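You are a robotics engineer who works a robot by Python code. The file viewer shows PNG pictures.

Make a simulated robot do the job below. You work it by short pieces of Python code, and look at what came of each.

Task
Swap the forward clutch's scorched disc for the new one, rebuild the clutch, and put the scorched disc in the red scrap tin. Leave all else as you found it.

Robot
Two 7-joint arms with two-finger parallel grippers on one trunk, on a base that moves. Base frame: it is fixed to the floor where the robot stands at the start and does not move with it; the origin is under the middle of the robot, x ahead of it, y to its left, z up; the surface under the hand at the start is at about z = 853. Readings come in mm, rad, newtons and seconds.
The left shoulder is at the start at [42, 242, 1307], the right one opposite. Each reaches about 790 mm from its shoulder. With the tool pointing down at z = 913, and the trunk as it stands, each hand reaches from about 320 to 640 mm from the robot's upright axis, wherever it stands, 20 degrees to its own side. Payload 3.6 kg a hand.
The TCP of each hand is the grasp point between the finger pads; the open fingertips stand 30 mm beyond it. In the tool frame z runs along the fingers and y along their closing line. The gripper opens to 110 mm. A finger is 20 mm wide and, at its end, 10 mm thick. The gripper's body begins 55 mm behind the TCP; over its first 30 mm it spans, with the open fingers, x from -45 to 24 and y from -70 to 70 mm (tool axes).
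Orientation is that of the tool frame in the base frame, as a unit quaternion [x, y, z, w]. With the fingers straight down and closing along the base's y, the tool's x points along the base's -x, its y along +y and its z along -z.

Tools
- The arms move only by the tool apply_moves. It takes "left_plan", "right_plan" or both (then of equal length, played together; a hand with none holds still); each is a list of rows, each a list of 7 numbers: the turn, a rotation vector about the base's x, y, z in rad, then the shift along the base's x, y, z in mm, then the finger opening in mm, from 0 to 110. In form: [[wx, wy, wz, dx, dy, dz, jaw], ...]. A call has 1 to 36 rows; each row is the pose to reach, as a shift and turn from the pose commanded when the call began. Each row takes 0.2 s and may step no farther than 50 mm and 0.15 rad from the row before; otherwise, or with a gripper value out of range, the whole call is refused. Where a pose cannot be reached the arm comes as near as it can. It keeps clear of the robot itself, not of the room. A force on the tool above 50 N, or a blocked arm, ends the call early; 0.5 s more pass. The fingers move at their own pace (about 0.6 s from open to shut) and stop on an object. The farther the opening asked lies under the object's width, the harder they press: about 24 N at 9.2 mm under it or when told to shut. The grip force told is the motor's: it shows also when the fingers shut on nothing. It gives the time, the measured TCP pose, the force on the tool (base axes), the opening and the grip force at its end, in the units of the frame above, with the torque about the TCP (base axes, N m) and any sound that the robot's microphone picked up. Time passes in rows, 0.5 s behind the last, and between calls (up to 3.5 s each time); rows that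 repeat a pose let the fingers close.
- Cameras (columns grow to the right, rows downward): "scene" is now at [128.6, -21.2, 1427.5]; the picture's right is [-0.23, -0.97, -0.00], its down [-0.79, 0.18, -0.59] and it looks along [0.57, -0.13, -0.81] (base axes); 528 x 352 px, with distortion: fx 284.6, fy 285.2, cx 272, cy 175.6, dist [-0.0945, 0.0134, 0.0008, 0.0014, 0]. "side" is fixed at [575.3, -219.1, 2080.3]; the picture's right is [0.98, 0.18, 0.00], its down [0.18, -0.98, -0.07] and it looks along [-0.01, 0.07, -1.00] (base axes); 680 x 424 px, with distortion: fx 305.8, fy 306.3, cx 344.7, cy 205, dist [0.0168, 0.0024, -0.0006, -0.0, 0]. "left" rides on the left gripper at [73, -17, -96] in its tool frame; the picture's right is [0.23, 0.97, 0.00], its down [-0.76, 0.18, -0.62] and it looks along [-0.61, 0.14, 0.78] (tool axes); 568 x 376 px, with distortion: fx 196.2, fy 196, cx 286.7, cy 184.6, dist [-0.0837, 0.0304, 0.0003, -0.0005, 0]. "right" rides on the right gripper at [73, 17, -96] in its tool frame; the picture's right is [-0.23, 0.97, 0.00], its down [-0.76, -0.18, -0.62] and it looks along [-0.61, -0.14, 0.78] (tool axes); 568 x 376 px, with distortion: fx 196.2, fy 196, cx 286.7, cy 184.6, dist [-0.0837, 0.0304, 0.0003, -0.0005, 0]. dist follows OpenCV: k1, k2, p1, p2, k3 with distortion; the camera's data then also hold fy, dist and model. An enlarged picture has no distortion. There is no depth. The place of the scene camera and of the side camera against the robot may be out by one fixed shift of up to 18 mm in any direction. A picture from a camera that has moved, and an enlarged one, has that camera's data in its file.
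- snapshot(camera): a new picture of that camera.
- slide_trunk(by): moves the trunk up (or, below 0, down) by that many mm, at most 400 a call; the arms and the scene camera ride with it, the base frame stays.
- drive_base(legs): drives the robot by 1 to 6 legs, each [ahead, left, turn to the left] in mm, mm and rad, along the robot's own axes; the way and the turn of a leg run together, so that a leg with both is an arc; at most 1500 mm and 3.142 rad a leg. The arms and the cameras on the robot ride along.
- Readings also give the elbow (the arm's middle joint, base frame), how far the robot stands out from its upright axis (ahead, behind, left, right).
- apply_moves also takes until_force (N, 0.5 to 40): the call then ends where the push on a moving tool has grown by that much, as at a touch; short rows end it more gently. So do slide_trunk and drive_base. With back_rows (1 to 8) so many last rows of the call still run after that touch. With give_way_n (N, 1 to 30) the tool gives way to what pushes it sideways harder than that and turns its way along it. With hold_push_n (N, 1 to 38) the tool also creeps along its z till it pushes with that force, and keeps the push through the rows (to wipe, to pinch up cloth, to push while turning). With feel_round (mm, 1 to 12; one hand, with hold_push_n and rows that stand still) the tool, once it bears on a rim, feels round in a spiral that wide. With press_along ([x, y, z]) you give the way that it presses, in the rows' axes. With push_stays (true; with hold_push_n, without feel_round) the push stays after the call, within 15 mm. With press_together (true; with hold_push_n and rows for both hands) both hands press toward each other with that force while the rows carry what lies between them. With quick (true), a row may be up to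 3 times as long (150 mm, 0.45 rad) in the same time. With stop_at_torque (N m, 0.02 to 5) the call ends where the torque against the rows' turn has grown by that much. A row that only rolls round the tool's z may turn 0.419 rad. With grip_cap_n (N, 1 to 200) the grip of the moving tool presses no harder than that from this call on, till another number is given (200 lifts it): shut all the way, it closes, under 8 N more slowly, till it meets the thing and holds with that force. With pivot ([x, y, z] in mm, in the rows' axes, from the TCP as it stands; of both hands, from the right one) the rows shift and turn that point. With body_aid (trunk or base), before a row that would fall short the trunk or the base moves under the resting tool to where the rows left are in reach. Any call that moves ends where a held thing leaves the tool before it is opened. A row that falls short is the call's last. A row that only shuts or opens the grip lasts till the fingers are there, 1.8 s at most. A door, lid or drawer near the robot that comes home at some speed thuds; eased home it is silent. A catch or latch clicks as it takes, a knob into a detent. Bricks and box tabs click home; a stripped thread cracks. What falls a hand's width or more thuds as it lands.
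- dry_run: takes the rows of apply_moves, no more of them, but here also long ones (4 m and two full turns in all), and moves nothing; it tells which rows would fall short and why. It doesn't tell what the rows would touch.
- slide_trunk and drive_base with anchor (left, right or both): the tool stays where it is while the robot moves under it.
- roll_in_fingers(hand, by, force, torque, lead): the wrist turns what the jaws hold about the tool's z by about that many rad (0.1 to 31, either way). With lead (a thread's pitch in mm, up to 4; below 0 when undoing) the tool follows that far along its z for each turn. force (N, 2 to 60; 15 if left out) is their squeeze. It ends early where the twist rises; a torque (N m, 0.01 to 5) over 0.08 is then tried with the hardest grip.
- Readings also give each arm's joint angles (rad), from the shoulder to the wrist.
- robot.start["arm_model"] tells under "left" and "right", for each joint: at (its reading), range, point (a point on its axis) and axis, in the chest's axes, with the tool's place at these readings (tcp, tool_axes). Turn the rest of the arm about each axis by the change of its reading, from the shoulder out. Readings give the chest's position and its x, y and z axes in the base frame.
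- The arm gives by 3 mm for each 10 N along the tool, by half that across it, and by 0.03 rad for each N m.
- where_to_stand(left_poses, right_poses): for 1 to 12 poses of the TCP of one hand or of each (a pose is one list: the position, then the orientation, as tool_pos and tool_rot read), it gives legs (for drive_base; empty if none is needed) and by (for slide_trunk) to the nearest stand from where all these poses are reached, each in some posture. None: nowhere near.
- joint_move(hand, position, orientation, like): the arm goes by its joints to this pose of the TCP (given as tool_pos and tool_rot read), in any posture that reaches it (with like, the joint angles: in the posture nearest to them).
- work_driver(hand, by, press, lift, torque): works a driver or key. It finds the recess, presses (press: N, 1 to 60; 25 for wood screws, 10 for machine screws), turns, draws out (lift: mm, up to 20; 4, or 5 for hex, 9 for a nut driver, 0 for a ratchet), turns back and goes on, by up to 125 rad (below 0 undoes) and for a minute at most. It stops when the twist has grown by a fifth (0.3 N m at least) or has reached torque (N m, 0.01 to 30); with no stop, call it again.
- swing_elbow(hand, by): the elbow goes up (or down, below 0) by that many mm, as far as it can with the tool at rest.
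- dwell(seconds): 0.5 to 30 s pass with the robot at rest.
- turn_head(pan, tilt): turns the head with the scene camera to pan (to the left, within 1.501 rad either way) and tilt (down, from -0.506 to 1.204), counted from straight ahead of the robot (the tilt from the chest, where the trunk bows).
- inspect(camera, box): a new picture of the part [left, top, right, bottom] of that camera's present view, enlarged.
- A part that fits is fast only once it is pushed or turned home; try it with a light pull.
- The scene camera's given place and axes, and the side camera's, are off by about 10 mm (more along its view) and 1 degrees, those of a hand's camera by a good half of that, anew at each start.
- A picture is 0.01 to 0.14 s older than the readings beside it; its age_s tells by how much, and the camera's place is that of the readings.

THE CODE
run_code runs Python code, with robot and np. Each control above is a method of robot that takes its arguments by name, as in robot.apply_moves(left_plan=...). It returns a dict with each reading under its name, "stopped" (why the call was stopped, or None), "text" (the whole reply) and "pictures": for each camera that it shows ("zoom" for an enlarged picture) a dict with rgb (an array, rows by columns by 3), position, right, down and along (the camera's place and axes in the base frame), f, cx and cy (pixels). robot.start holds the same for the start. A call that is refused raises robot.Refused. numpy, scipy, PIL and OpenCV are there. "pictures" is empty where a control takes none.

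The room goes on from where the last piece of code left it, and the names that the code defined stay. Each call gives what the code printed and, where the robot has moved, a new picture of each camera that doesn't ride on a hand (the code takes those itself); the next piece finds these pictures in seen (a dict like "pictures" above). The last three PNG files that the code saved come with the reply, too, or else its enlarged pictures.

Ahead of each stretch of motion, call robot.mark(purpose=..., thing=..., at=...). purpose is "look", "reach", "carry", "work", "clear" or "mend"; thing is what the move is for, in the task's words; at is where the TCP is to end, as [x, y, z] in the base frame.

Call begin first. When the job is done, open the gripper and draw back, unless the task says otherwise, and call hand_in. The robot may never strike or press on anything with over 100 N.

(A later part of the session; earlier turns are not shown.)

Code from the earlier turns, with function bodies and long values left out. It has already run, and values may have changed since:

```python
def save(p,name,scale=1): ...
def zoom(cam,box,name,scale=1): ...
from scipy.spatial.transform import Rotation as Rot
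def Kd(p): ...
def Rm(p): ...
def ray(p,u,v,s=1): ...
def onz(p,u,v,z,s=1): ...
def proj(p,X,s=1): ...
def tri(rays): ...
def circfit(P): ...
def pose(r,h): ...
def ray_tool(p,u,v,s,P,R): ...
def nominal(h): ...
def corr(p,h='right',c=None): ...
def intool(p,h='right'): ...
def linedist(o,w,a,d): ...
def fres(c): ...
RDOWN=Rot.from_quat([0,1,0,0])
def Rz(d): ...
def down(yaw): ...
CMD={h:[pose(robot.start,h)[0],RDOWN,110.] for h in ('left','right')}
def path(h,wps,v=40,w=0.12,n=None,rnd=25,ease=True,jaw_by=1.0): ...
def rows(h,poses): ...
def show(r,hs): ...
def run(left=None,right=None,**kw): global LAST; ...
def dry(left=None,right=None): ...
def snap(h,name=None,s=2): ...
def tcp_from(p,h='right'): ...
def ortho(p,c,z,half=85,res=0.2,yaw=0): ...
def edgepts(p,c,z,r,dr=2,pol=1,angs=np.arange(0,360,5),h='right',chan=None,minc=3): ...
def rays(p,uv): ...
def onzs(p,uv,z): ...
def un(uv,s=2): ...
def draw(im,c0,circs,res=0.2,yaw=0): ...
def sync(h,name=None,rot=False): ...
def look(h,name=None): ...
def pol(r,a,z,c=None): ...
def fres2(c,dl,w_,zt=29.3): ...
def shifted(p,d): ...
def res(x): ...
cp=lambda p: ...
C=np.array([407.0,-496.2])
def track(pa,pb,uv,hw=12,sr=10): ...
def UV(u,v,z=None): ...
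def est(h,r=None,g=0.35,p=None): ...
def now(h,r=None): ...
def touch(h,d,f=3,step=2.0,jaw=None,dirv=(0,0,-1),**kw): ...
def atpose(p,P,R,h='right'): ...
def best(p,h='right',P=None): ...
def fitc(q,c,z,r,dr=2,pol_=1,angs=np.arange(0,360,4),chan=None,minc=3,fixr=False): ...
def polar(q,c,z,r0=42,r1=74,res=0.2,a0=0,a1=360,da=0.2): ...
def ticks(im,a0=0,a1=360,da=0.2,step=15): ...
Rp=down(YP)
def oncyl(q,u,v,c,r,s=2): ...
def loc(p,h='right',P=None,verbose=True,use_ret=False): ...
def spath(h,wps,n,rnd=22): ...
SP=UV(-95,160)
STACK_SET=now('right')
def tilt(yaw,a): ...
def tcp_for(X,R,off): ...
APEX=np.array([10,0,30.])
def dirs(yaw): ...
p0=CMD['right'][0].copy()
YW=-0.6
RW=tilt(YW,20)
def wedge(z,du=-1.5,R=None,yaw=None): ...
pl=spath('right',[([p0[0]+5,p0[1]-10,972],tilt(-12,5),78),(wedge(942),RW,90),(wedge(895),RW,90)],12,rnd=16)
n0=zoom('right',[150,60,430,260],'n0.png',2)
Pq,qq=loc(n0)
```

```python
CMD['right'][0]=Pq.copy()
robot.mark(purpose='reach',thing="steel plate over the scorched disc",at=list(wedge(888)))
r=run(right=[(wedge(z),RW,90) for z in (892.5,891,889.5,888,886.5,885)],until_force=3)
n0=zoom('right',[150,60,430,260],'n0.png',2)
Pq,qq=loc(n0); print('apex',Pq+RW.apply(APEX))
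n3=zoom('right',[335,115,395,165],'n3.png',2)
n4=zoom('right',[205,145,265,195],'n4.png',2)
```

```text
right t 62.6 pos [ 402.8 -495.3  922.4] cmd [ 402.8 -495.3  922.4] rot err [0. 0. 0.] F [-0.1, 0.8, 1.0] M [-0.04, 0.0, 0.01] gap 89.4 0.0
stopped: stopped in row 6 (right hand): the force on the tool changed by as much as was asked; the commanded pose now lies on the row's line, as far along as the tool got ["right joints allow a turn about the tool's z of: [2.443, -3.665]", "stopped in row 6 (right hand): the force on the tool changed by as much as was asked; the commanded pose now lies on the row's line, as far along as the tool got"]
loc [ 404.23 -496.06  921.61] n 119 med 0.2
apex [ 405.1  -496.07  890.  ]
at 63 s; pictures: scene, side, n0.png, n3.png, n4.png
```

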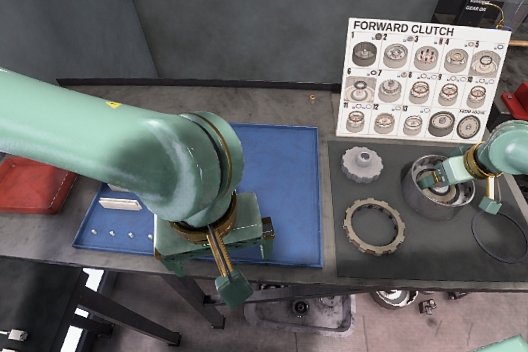

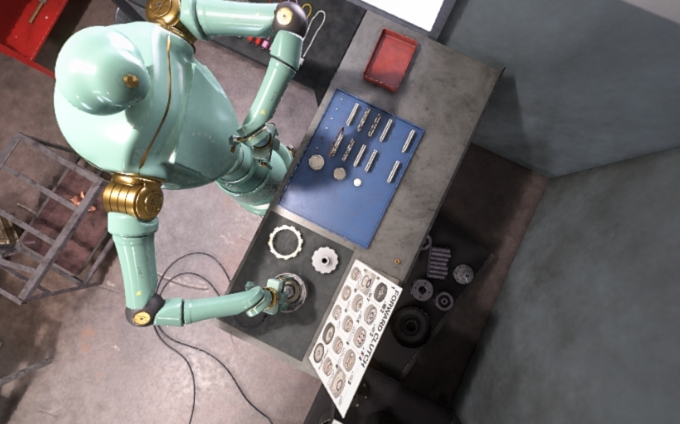

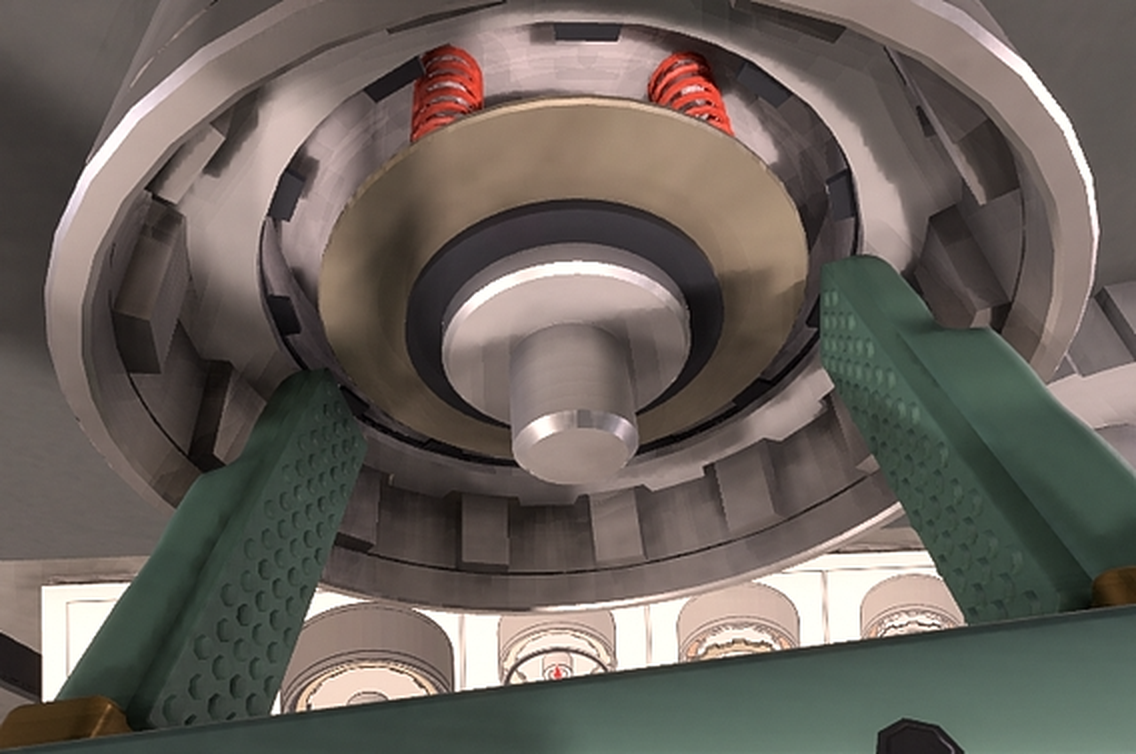

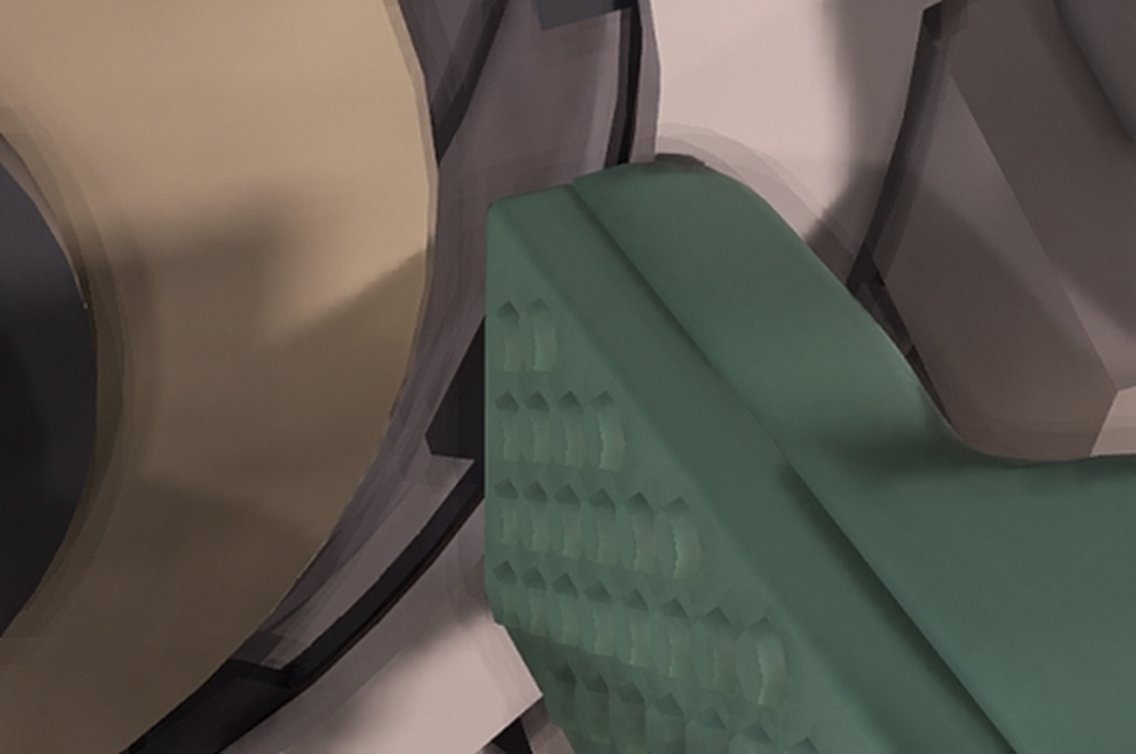

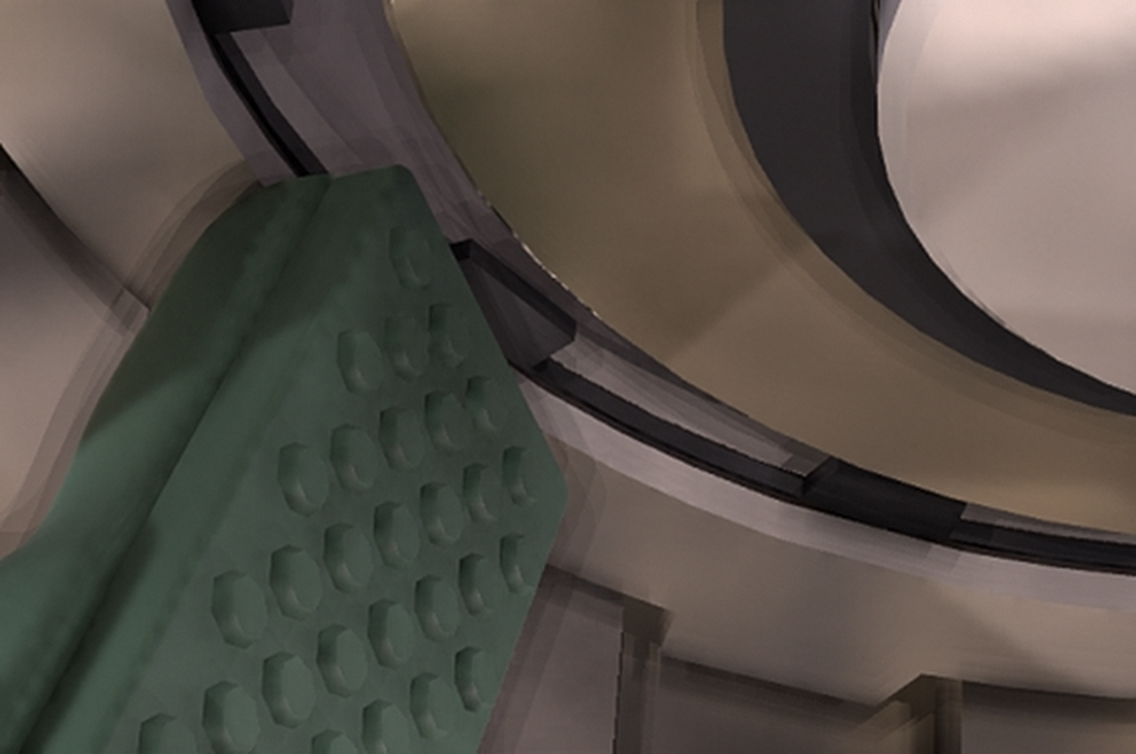

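```python
CMD['right']=[Pq.copy(),RW,90]
robot.mark(purpose='reach',thing="steel plate over the scorched disc",at=list(wedge(887.5)))
r=run(right=[(wedge(888.5),RW,88),(wedge(887.5),RW,83),(wedge(886.5),RW,83),(wedge(885.5),RW,83),(wedge(885),RW,83)])
n0=zoom('right',[150,60,430,260],'n0.png',2)
Pq,qq=loc(n0); print('apex',Pq+RW.apply(APEX))
n3=zoom('right',[335,115,395,165],'n3.png',2)
n4=zoom('right',[205,145,265,195],'n4.png',2)
```

```text
right t 63.9 pos [ 403.3 -494.7  918.4] cmd [ 404.64 -496.18  916.61] rot err [0.1  0.08 0.04] F [-3.0, -1.2, 6.5] M [0.01, 0.04, -0.02] gap 85.3 5.6
stopped: None ["right joints allow a turn about the tool's z of: [2.443, -3.491]"]
loc [ 404.21 -495.74  918.92] n 124 med 0.1
apex [ 405.08 -495.75  887.31]
at 64 s; pictures: scene, side, n0.png, n3.png, n4.png
```

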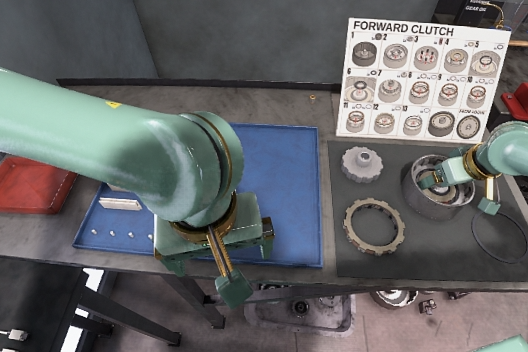

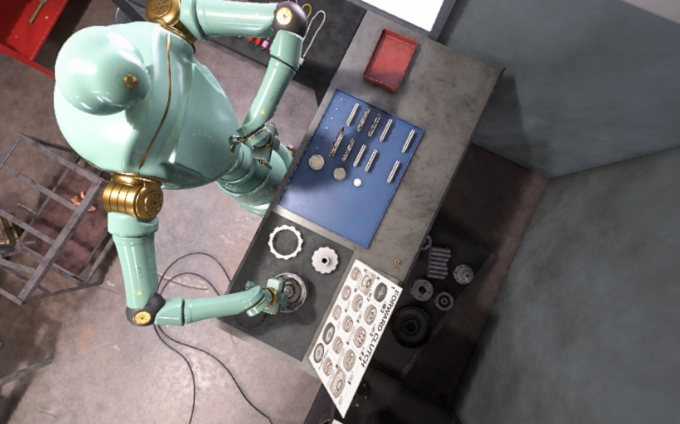

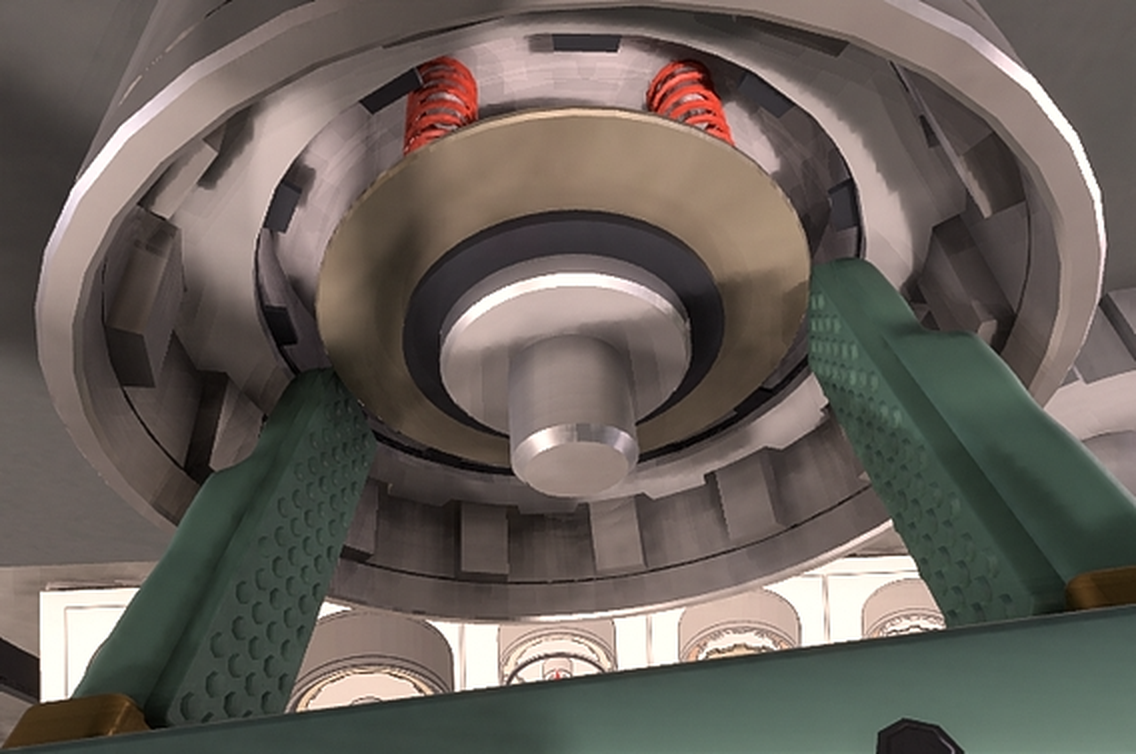

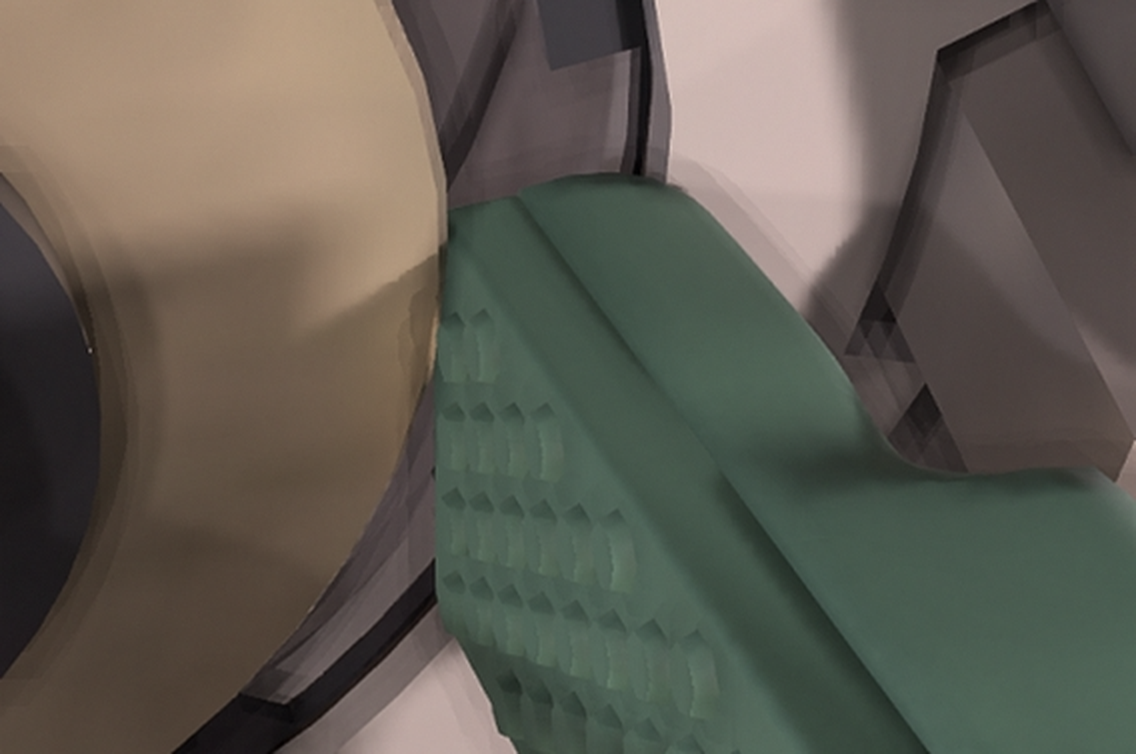

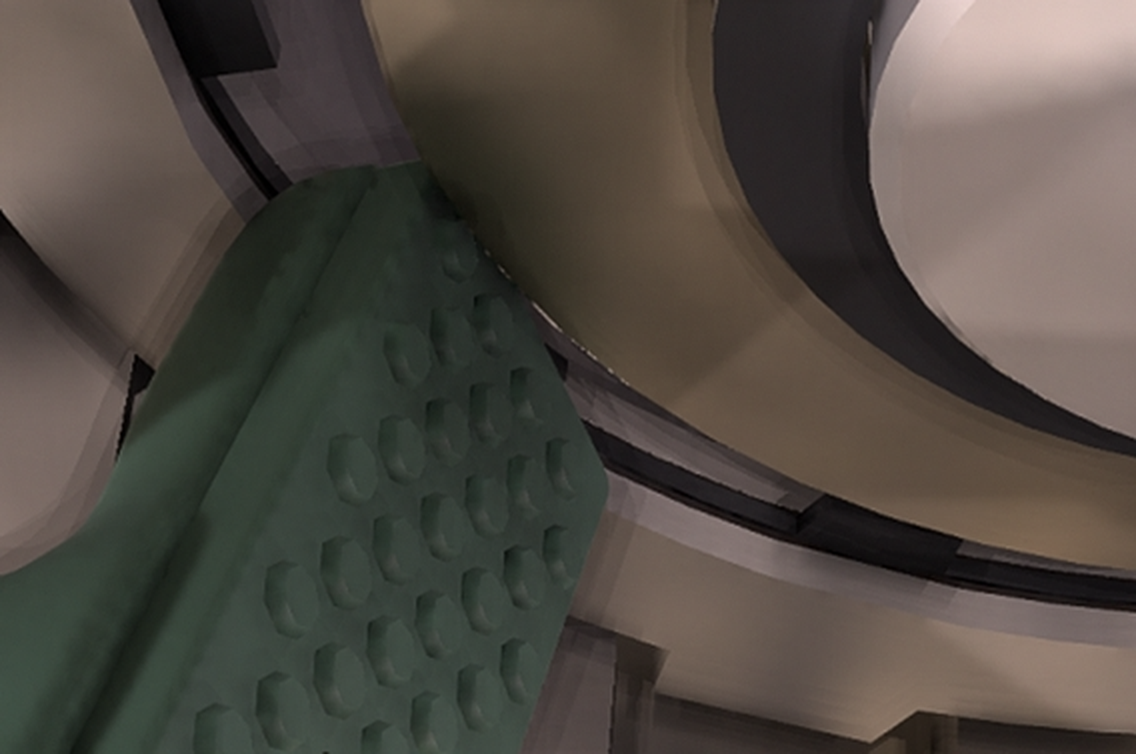

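```python
robot.mark(purpose='carry',thing="steel plate over the scorched disc",at=list(wedge(908)))
r=run(right=[(wedge(887.3),RW,83),(wedge(887.6),RW,100),(wedge(887.7),RW,100)]+[(wedge(z),RW,100) for z in (890,894,900,906,908)])
n0=zoom('right',[150,60,430,260],'n0.png',2)
Pq,qq=loc(n0); print('apex',Pq+RW.apply(APEX))
n1=zoom('scene',[405,150,475,215],'n1.png',2)
```

```text
right t 70.7 pos [ 401.5 -497.8  939. ] cmd [ 404.64 -496.18  939.61] rot err [-0.75  0.31  0.23] F [-0.1, -6.9, -4.2] M [-0.34, 0.01, 0.0] gap 98.5 0.0
stopped: None ["right joints allow a turn about the tool's z of: [2.443, -3.665]"]
loc [ 404.03 -499.31  938.37] n 116 med 0.23
apex [ 404.89 -499.32  906.76]
at 71 s; pictures: scene, side, n0.png, n1.png
```

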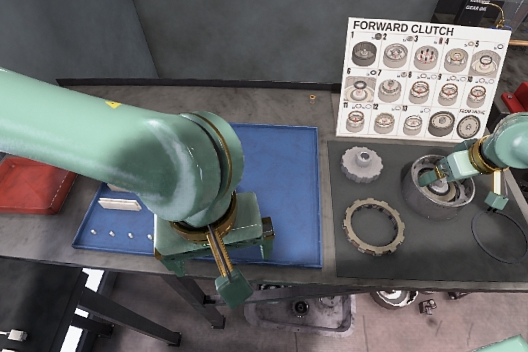

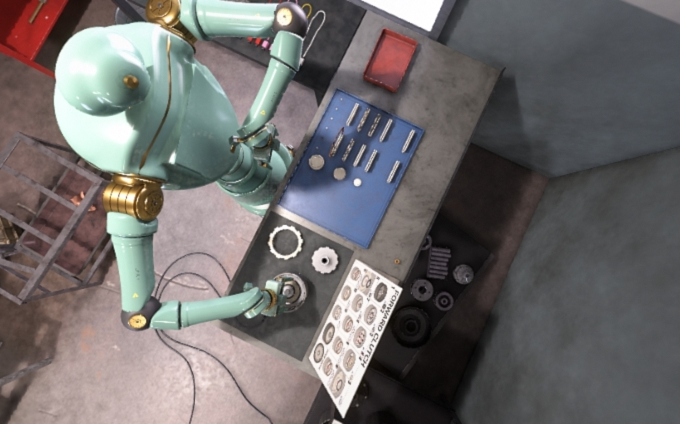

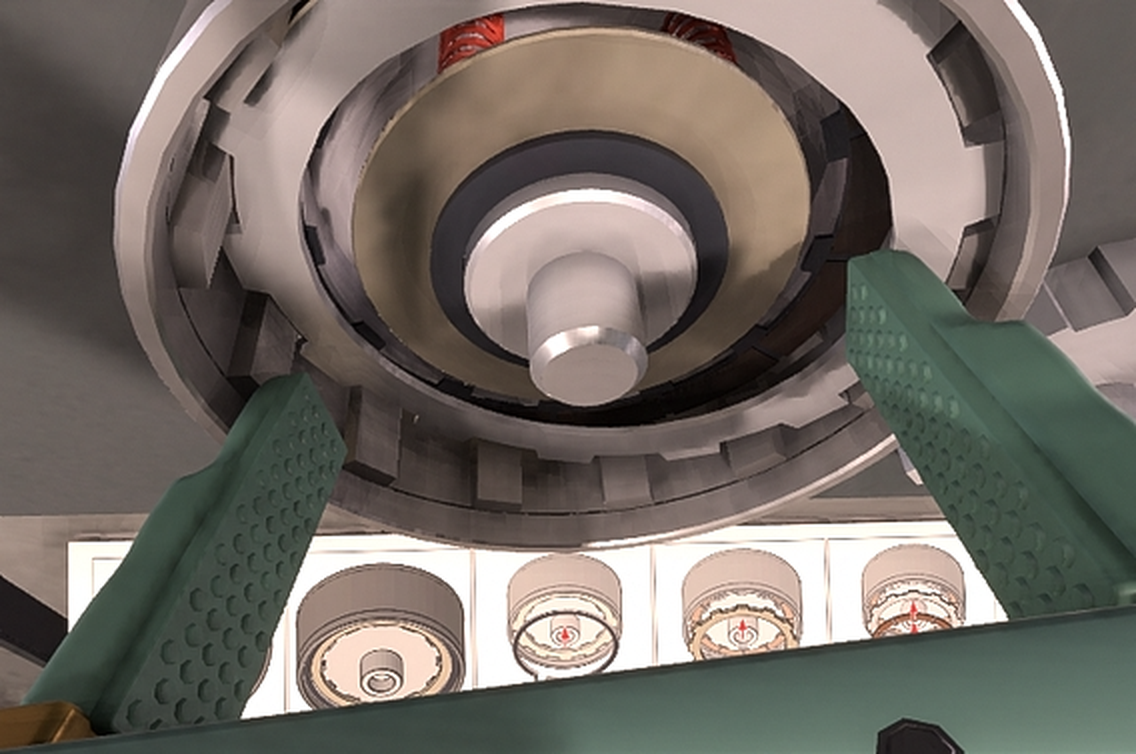

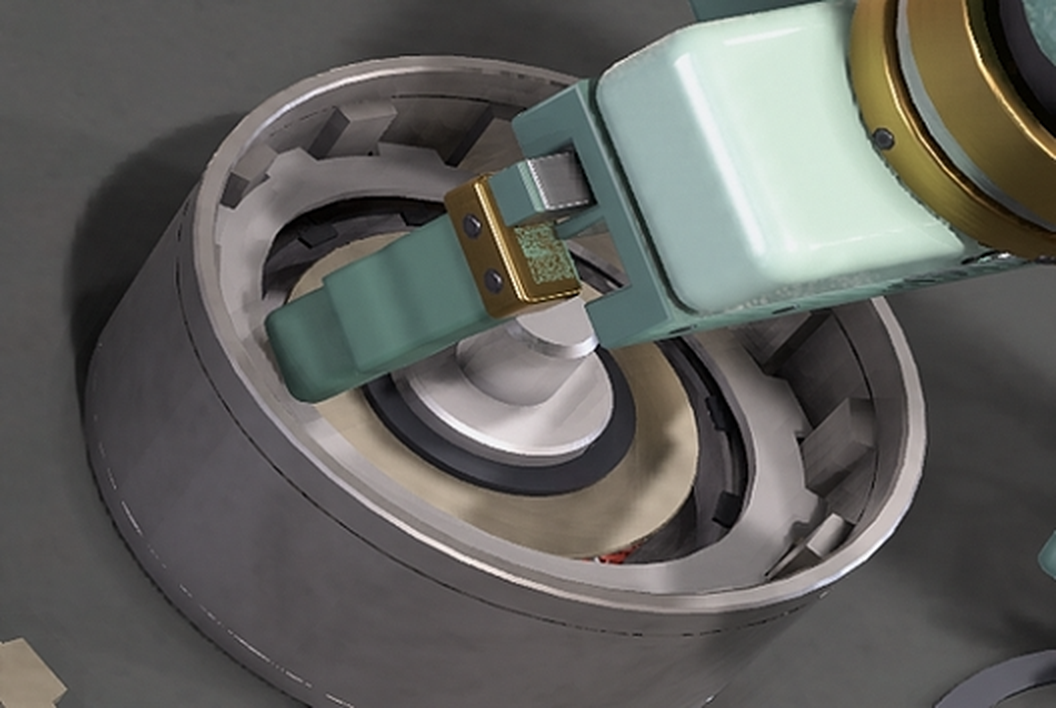

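```python
robot.mark(purpose='mend',thing="steel plate over the scorched disc",at=list(wedge(891)))
r=run(right=[(wedge(z),RW,100) for z in (905,900,895.5,892.5,890.8)],until_force=16)
n0=zoom('right',[150,60,430,260],'n0.png',2)
Pq,qq=loc(n0); print('apex',Pq+RW.apply(APEX))
n3=zoom('right',[335,115,405,170],'n3.png',2)
```

```text
right t 72.0 pos [ 403.8 -500.1  924.2] cmd [ 404.64 -496.18  922.41] rot err [-0.52  0.08  0.27] F [-0.8, -7.0, 1.8] M [-0.09, -0.02, 0.07] gap 98.5 0.1
stopped: None ["right joints allow a turn about the tool's z of: [2.443, -3.491]"]
loc [ 404.77 -499.48  923.67] n 111 med 0.18
apex [ 405.64 -499.49  892.06]
at 72 s; pictures: scene, side, n0.png, n3.png
```

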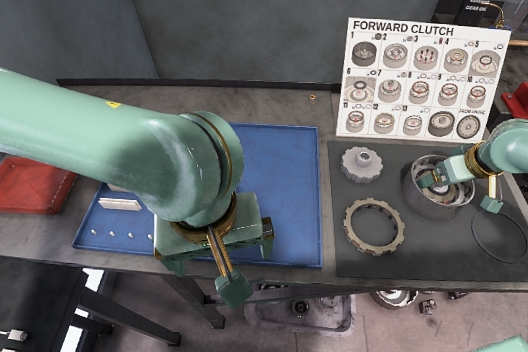

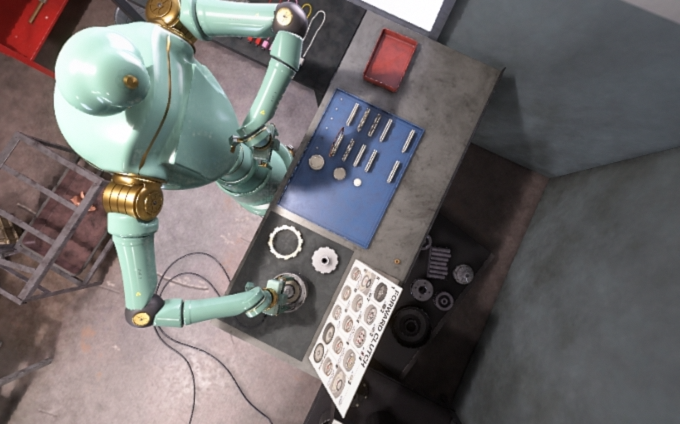

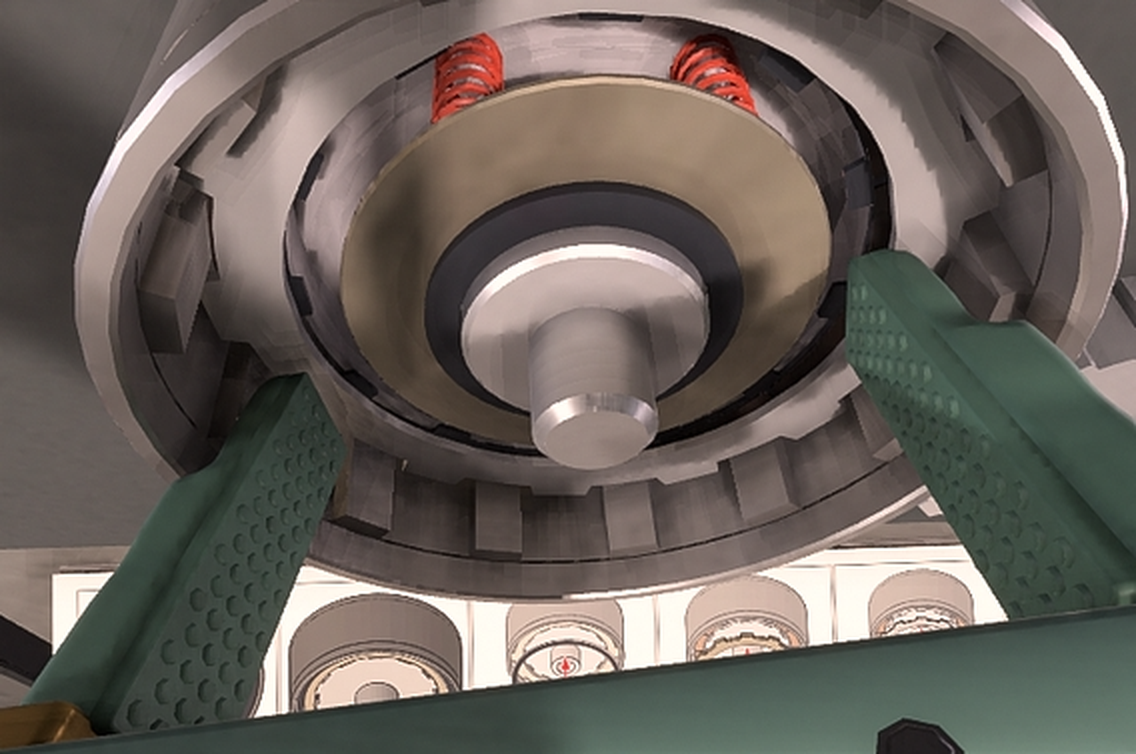

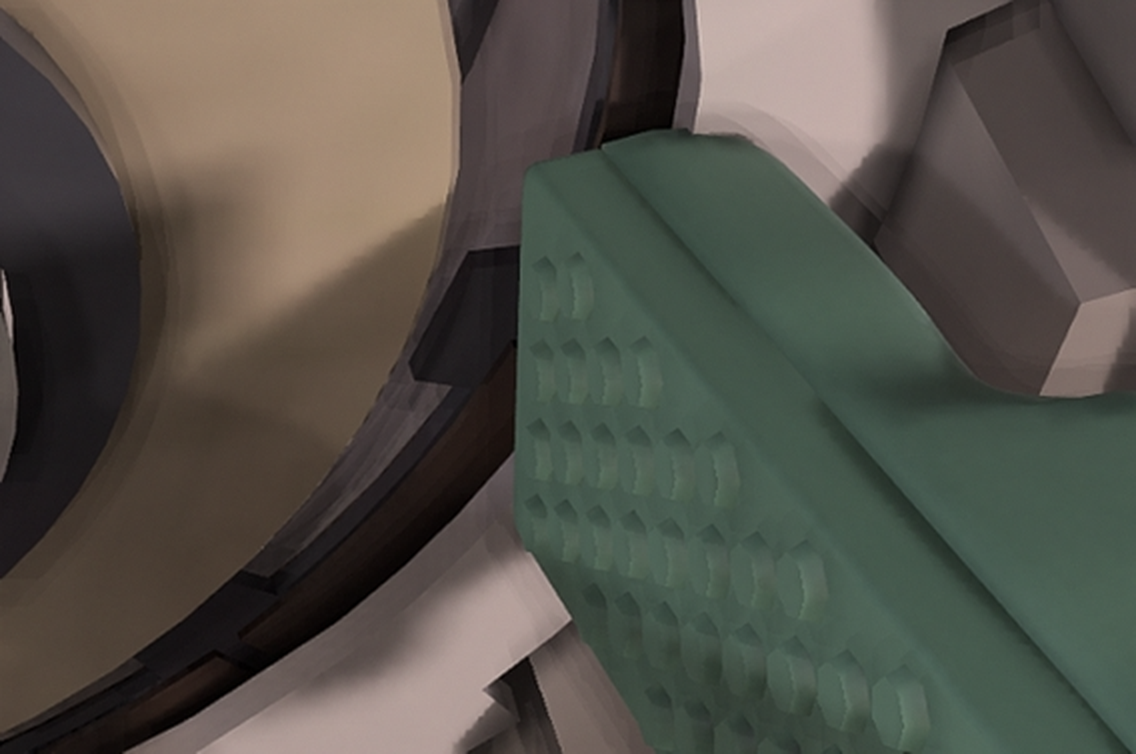

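```python
R35=tilt(YW,35)
W=lambda z,a=35,du=-1.6: wedge(z,du,tilt(YW,a))
robot.mark(purpose='mend',thing="steel plate over the scorched disc",at=list(W(886)))
pl=[(W(891.5,20),RW,91),(W(892.5,24),tilt(YW,24),88),(W(893,29.5),tilt(YW,29.5),88),(W(893,34),tilt(YW,34),88),(W(892.5,35),R35,88)]
dry(right=pl+[(W(882),R35,84)])
r=run(right=pl)
n0=zoom('right',[150,60,430,260],'n0.png',2)
Pq,qq=loc(n0); print('apex',Pq+R35.apply(APEX))
n1=zoom('scene',[405,150,475,215],'n1.png',2)
n2=zoom('side',[266,268,310,314],'n2.png',2)
```

```text
every row is in reach
right t 73.5 pos [ 395.7 -495.6  922.5] cmd [ 396.38 -496.09  922.81] rot err [0.06 0.2  0.02] F [0.3, -0.2, -1.1] M [0.02, -0.02, 0.02] gap 87.9 0.0
stopped: None ["right joints allow a turn about the tool's z of: [5.236, -4.014]"]
loc [ 396.39 -495.    921.9 ] n 128 med 0.18
apex [ 405.4  -495.1   891.59]
at 74 s; pictures: scene, side, n0.png, n1.png, n2.png
```

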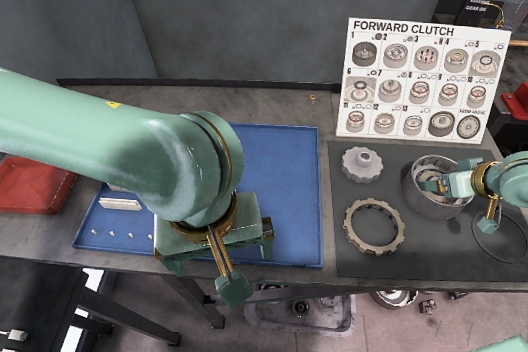

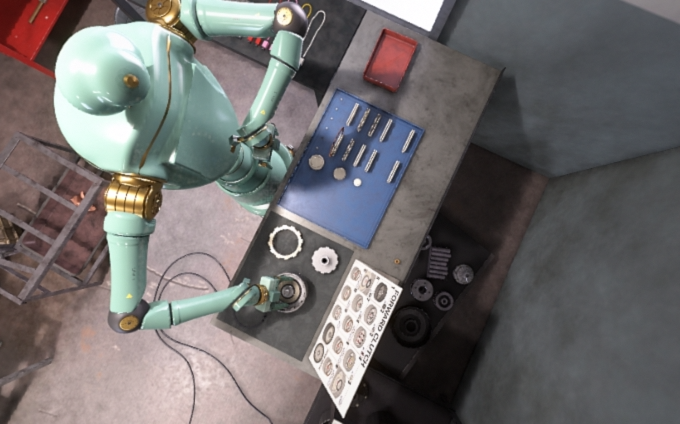

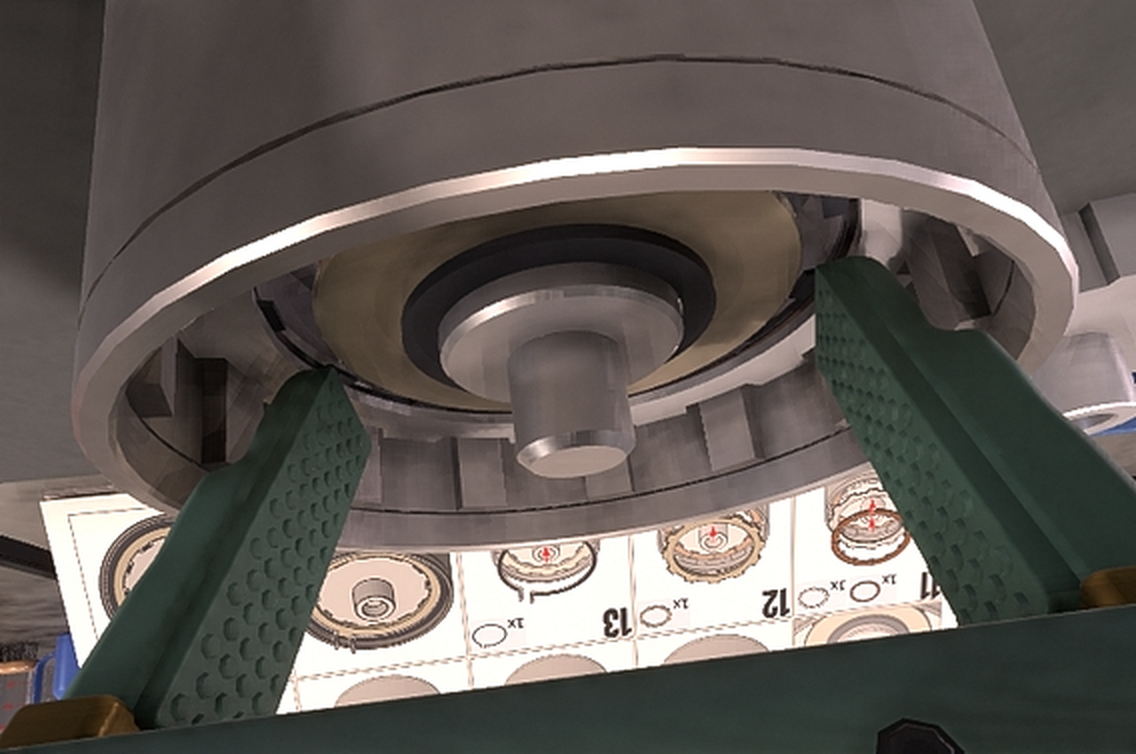

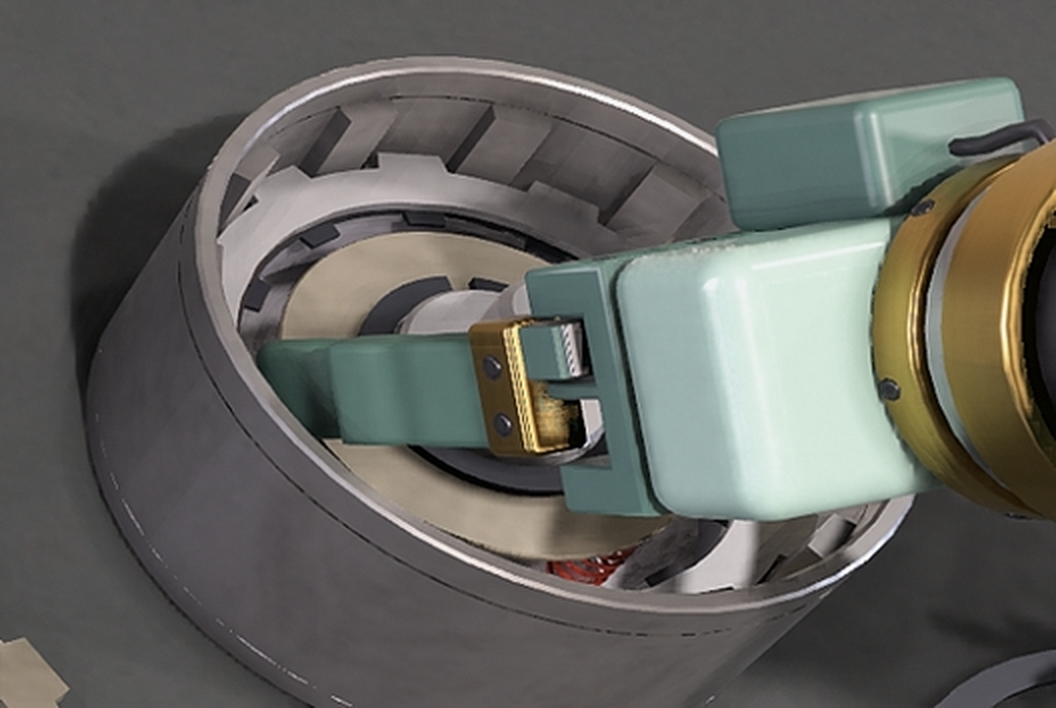

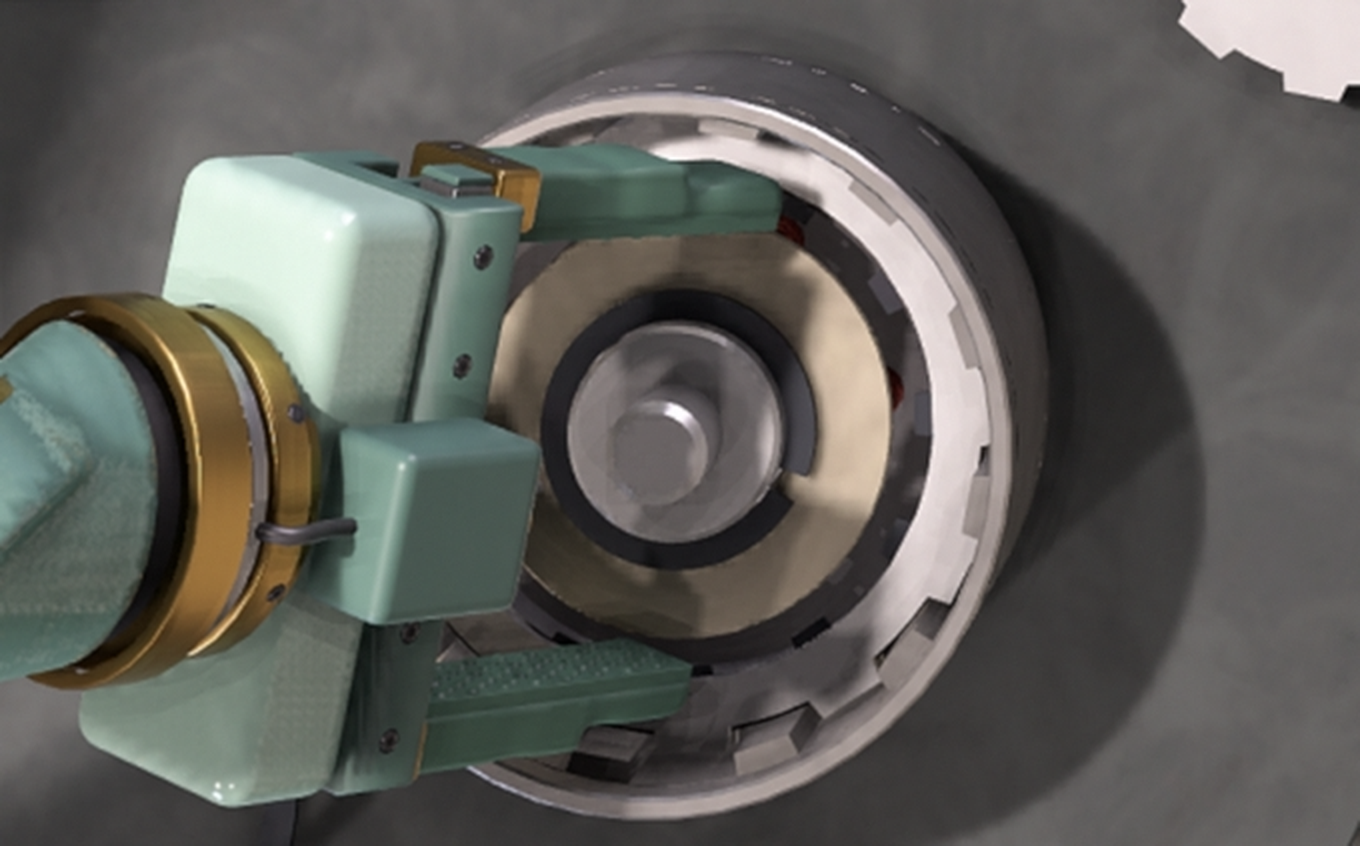

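```python
CMD['right']=[Pq.copy(),R35,88]
robot.mark(purpose='reach',thing="steel plate over the scorched disc",at=list(W(885.5)))
r=run(right=[(W(890),R35,88),(W(888.5),R35,88),(W(887.3),R35,84),(W(886),R35,84),(W(884.7),R35,84),(W(883.6),R35,84)])
n0=zoom('right',[150,60,430,260],'n0.png',2)
Pq,qq=loc(n0); print('apex',Pq+R35.apply(APEX))
n3=zoom('right',[335,115,395,165],'n3.png',2)
n4=zoom('right',[205,145,265,195],'n4.png',2)
```

```text
right t 74.9 pos [ 396.  -496.4  919.7] cmd [ 396.38 -496.09  913.91] rot err [ 0.68 -0.28 -0.03] F [-1.9, -3.2, 14.4] M [0.42, -0.09, 0.04] gap 84.2 0.8
stopped: None ["right joints allow a turn about the tool's z of: [5.236, -4.014]"]
loc [ 397.24 -496.25  919.45] n 119 med 0.2
apex [ 406.26 -496.34  889.14]
at 75 s; pictures: scene, side, n0.png, n3.png, n4.png
```

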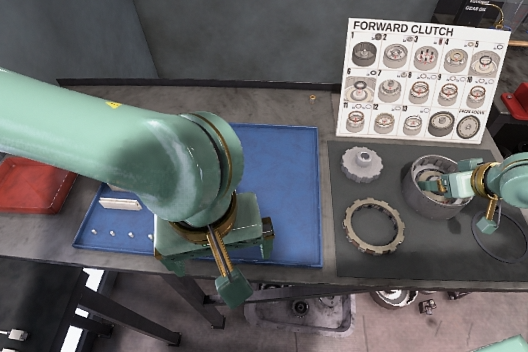

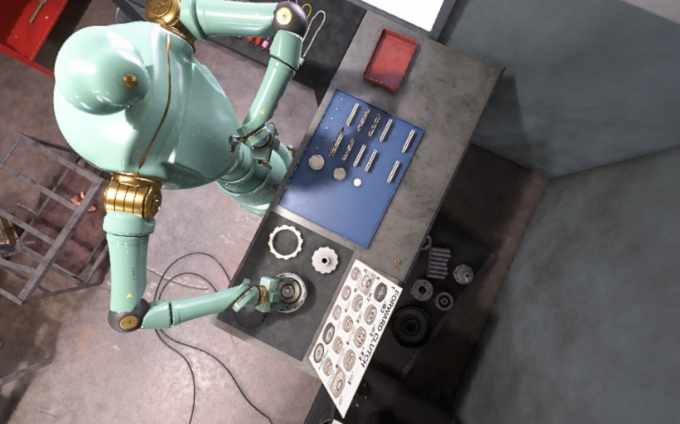

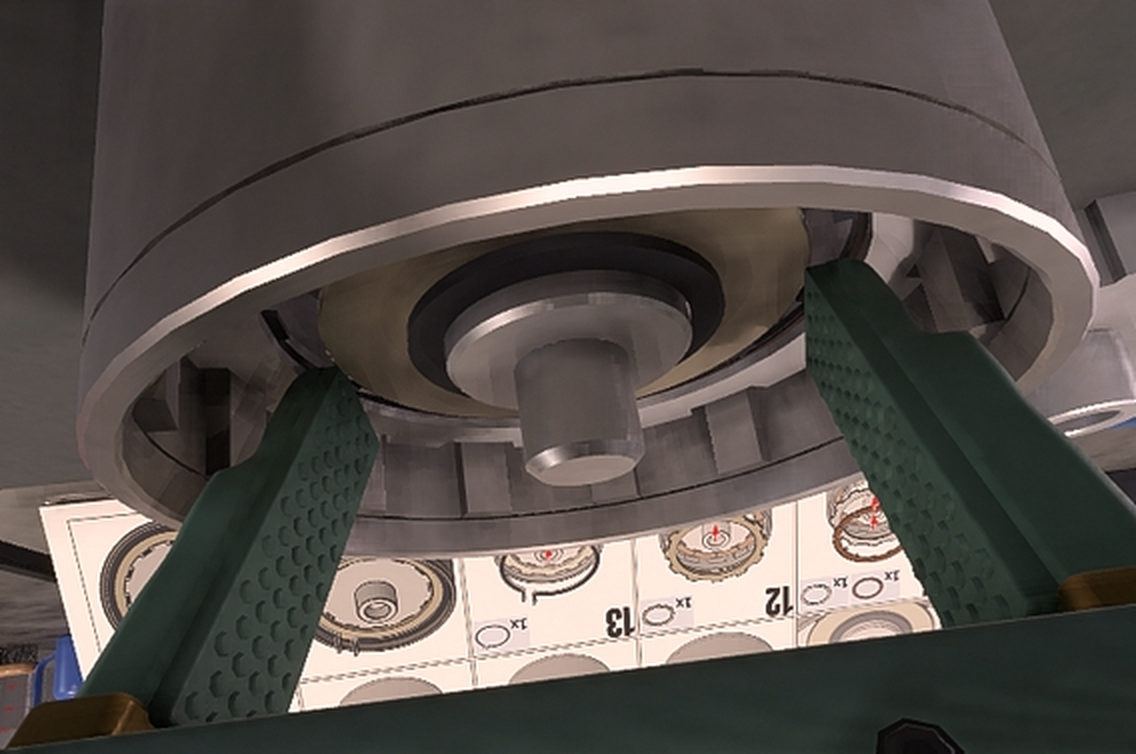

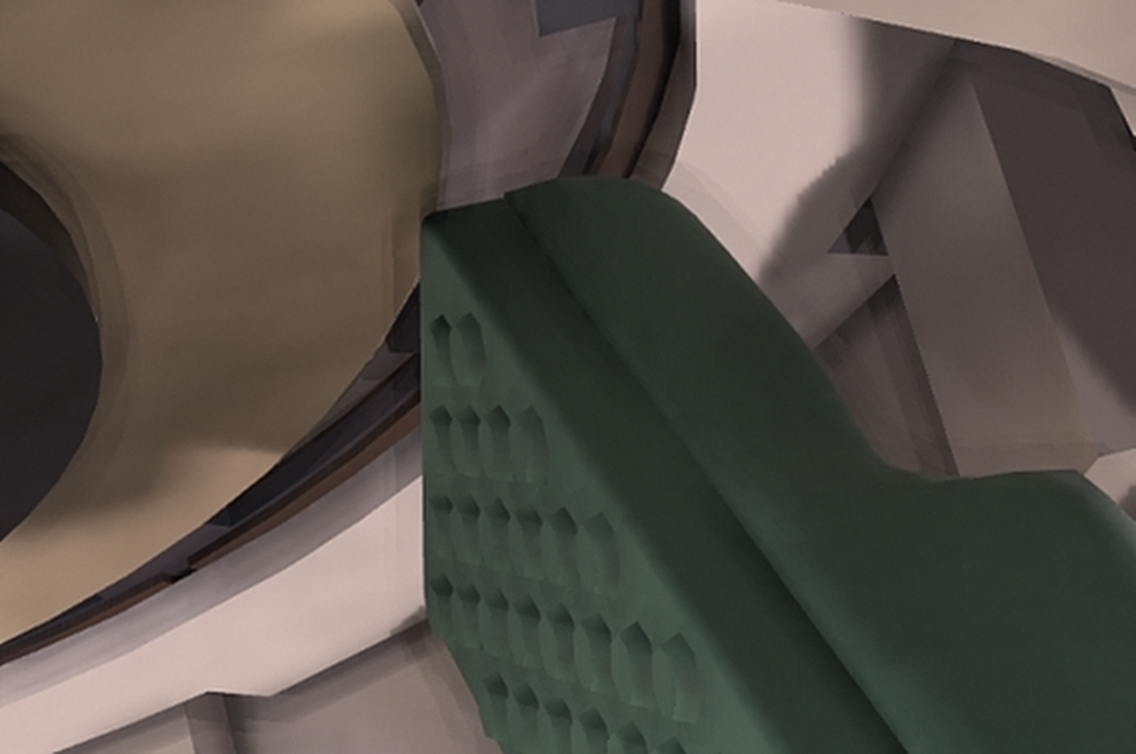

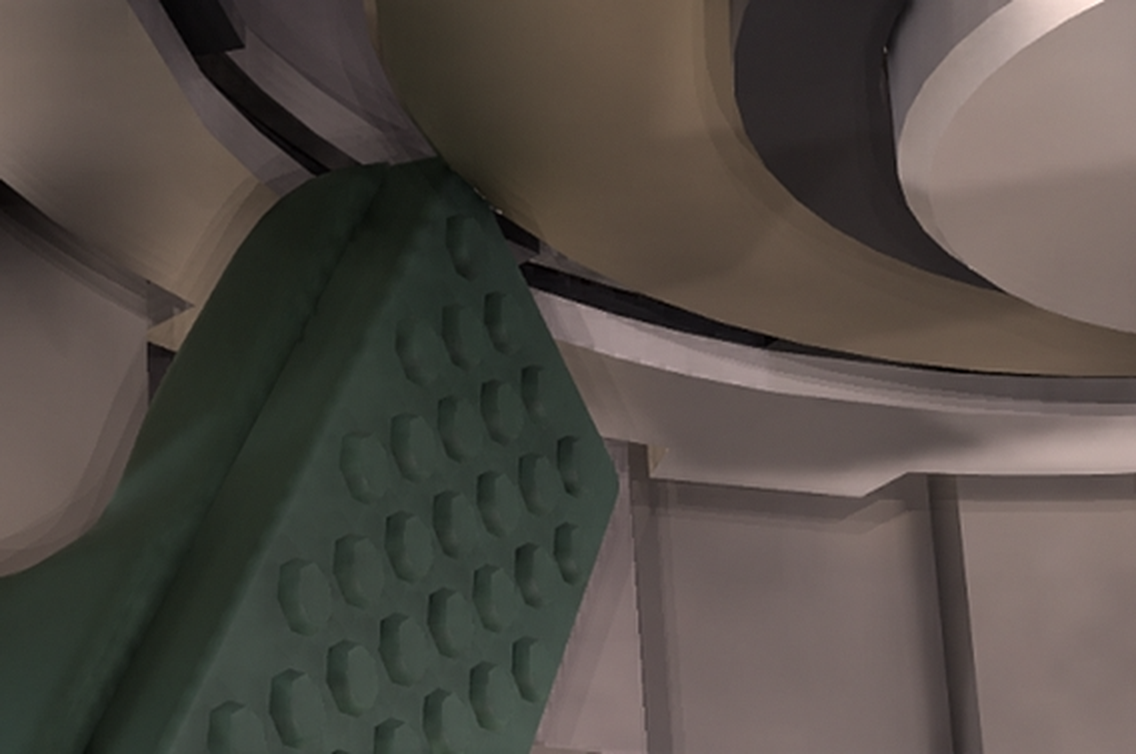

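```python
robot.mark(purpose='mend',thing="steel plate over the scorched disc",at=list(W(885.5)))
r=run(right=[(W(886),R35,87.5),(W(885),R35,87.5),(W(884),R35,87.5)])
n0=zoom('right',[150,60,430,260],'n0.png',2)
Pq,qq=loc(n0); print('apex',Pq+R35.apply(APEX))
n3=zoom('right',[335,115,395,165],'n3.png',2)
n4=zoom('right',[205,145,265,195],'n4.png',2)
```

```text
right t 75.6 pos [ 396.  -496.9  919.7] cmd [ 396.38 -496.09  914.31] rot err [ 0.64 -0.53  0.08] F [-0.7, -3.1, 11.8] M [0.34, -0.09, -0.03] gap 85.9 0.1
stopped: None ["right joints allow a turn about the tool's z of: [5.236, -4.014]"]
loc [ 396.97 -496.8   919.71] n 131 med 0.16
apex [ 405.99 -496.89  889.39]
at 76 s; pictures: scene, side, n0.png, n3.png, n4.png
```

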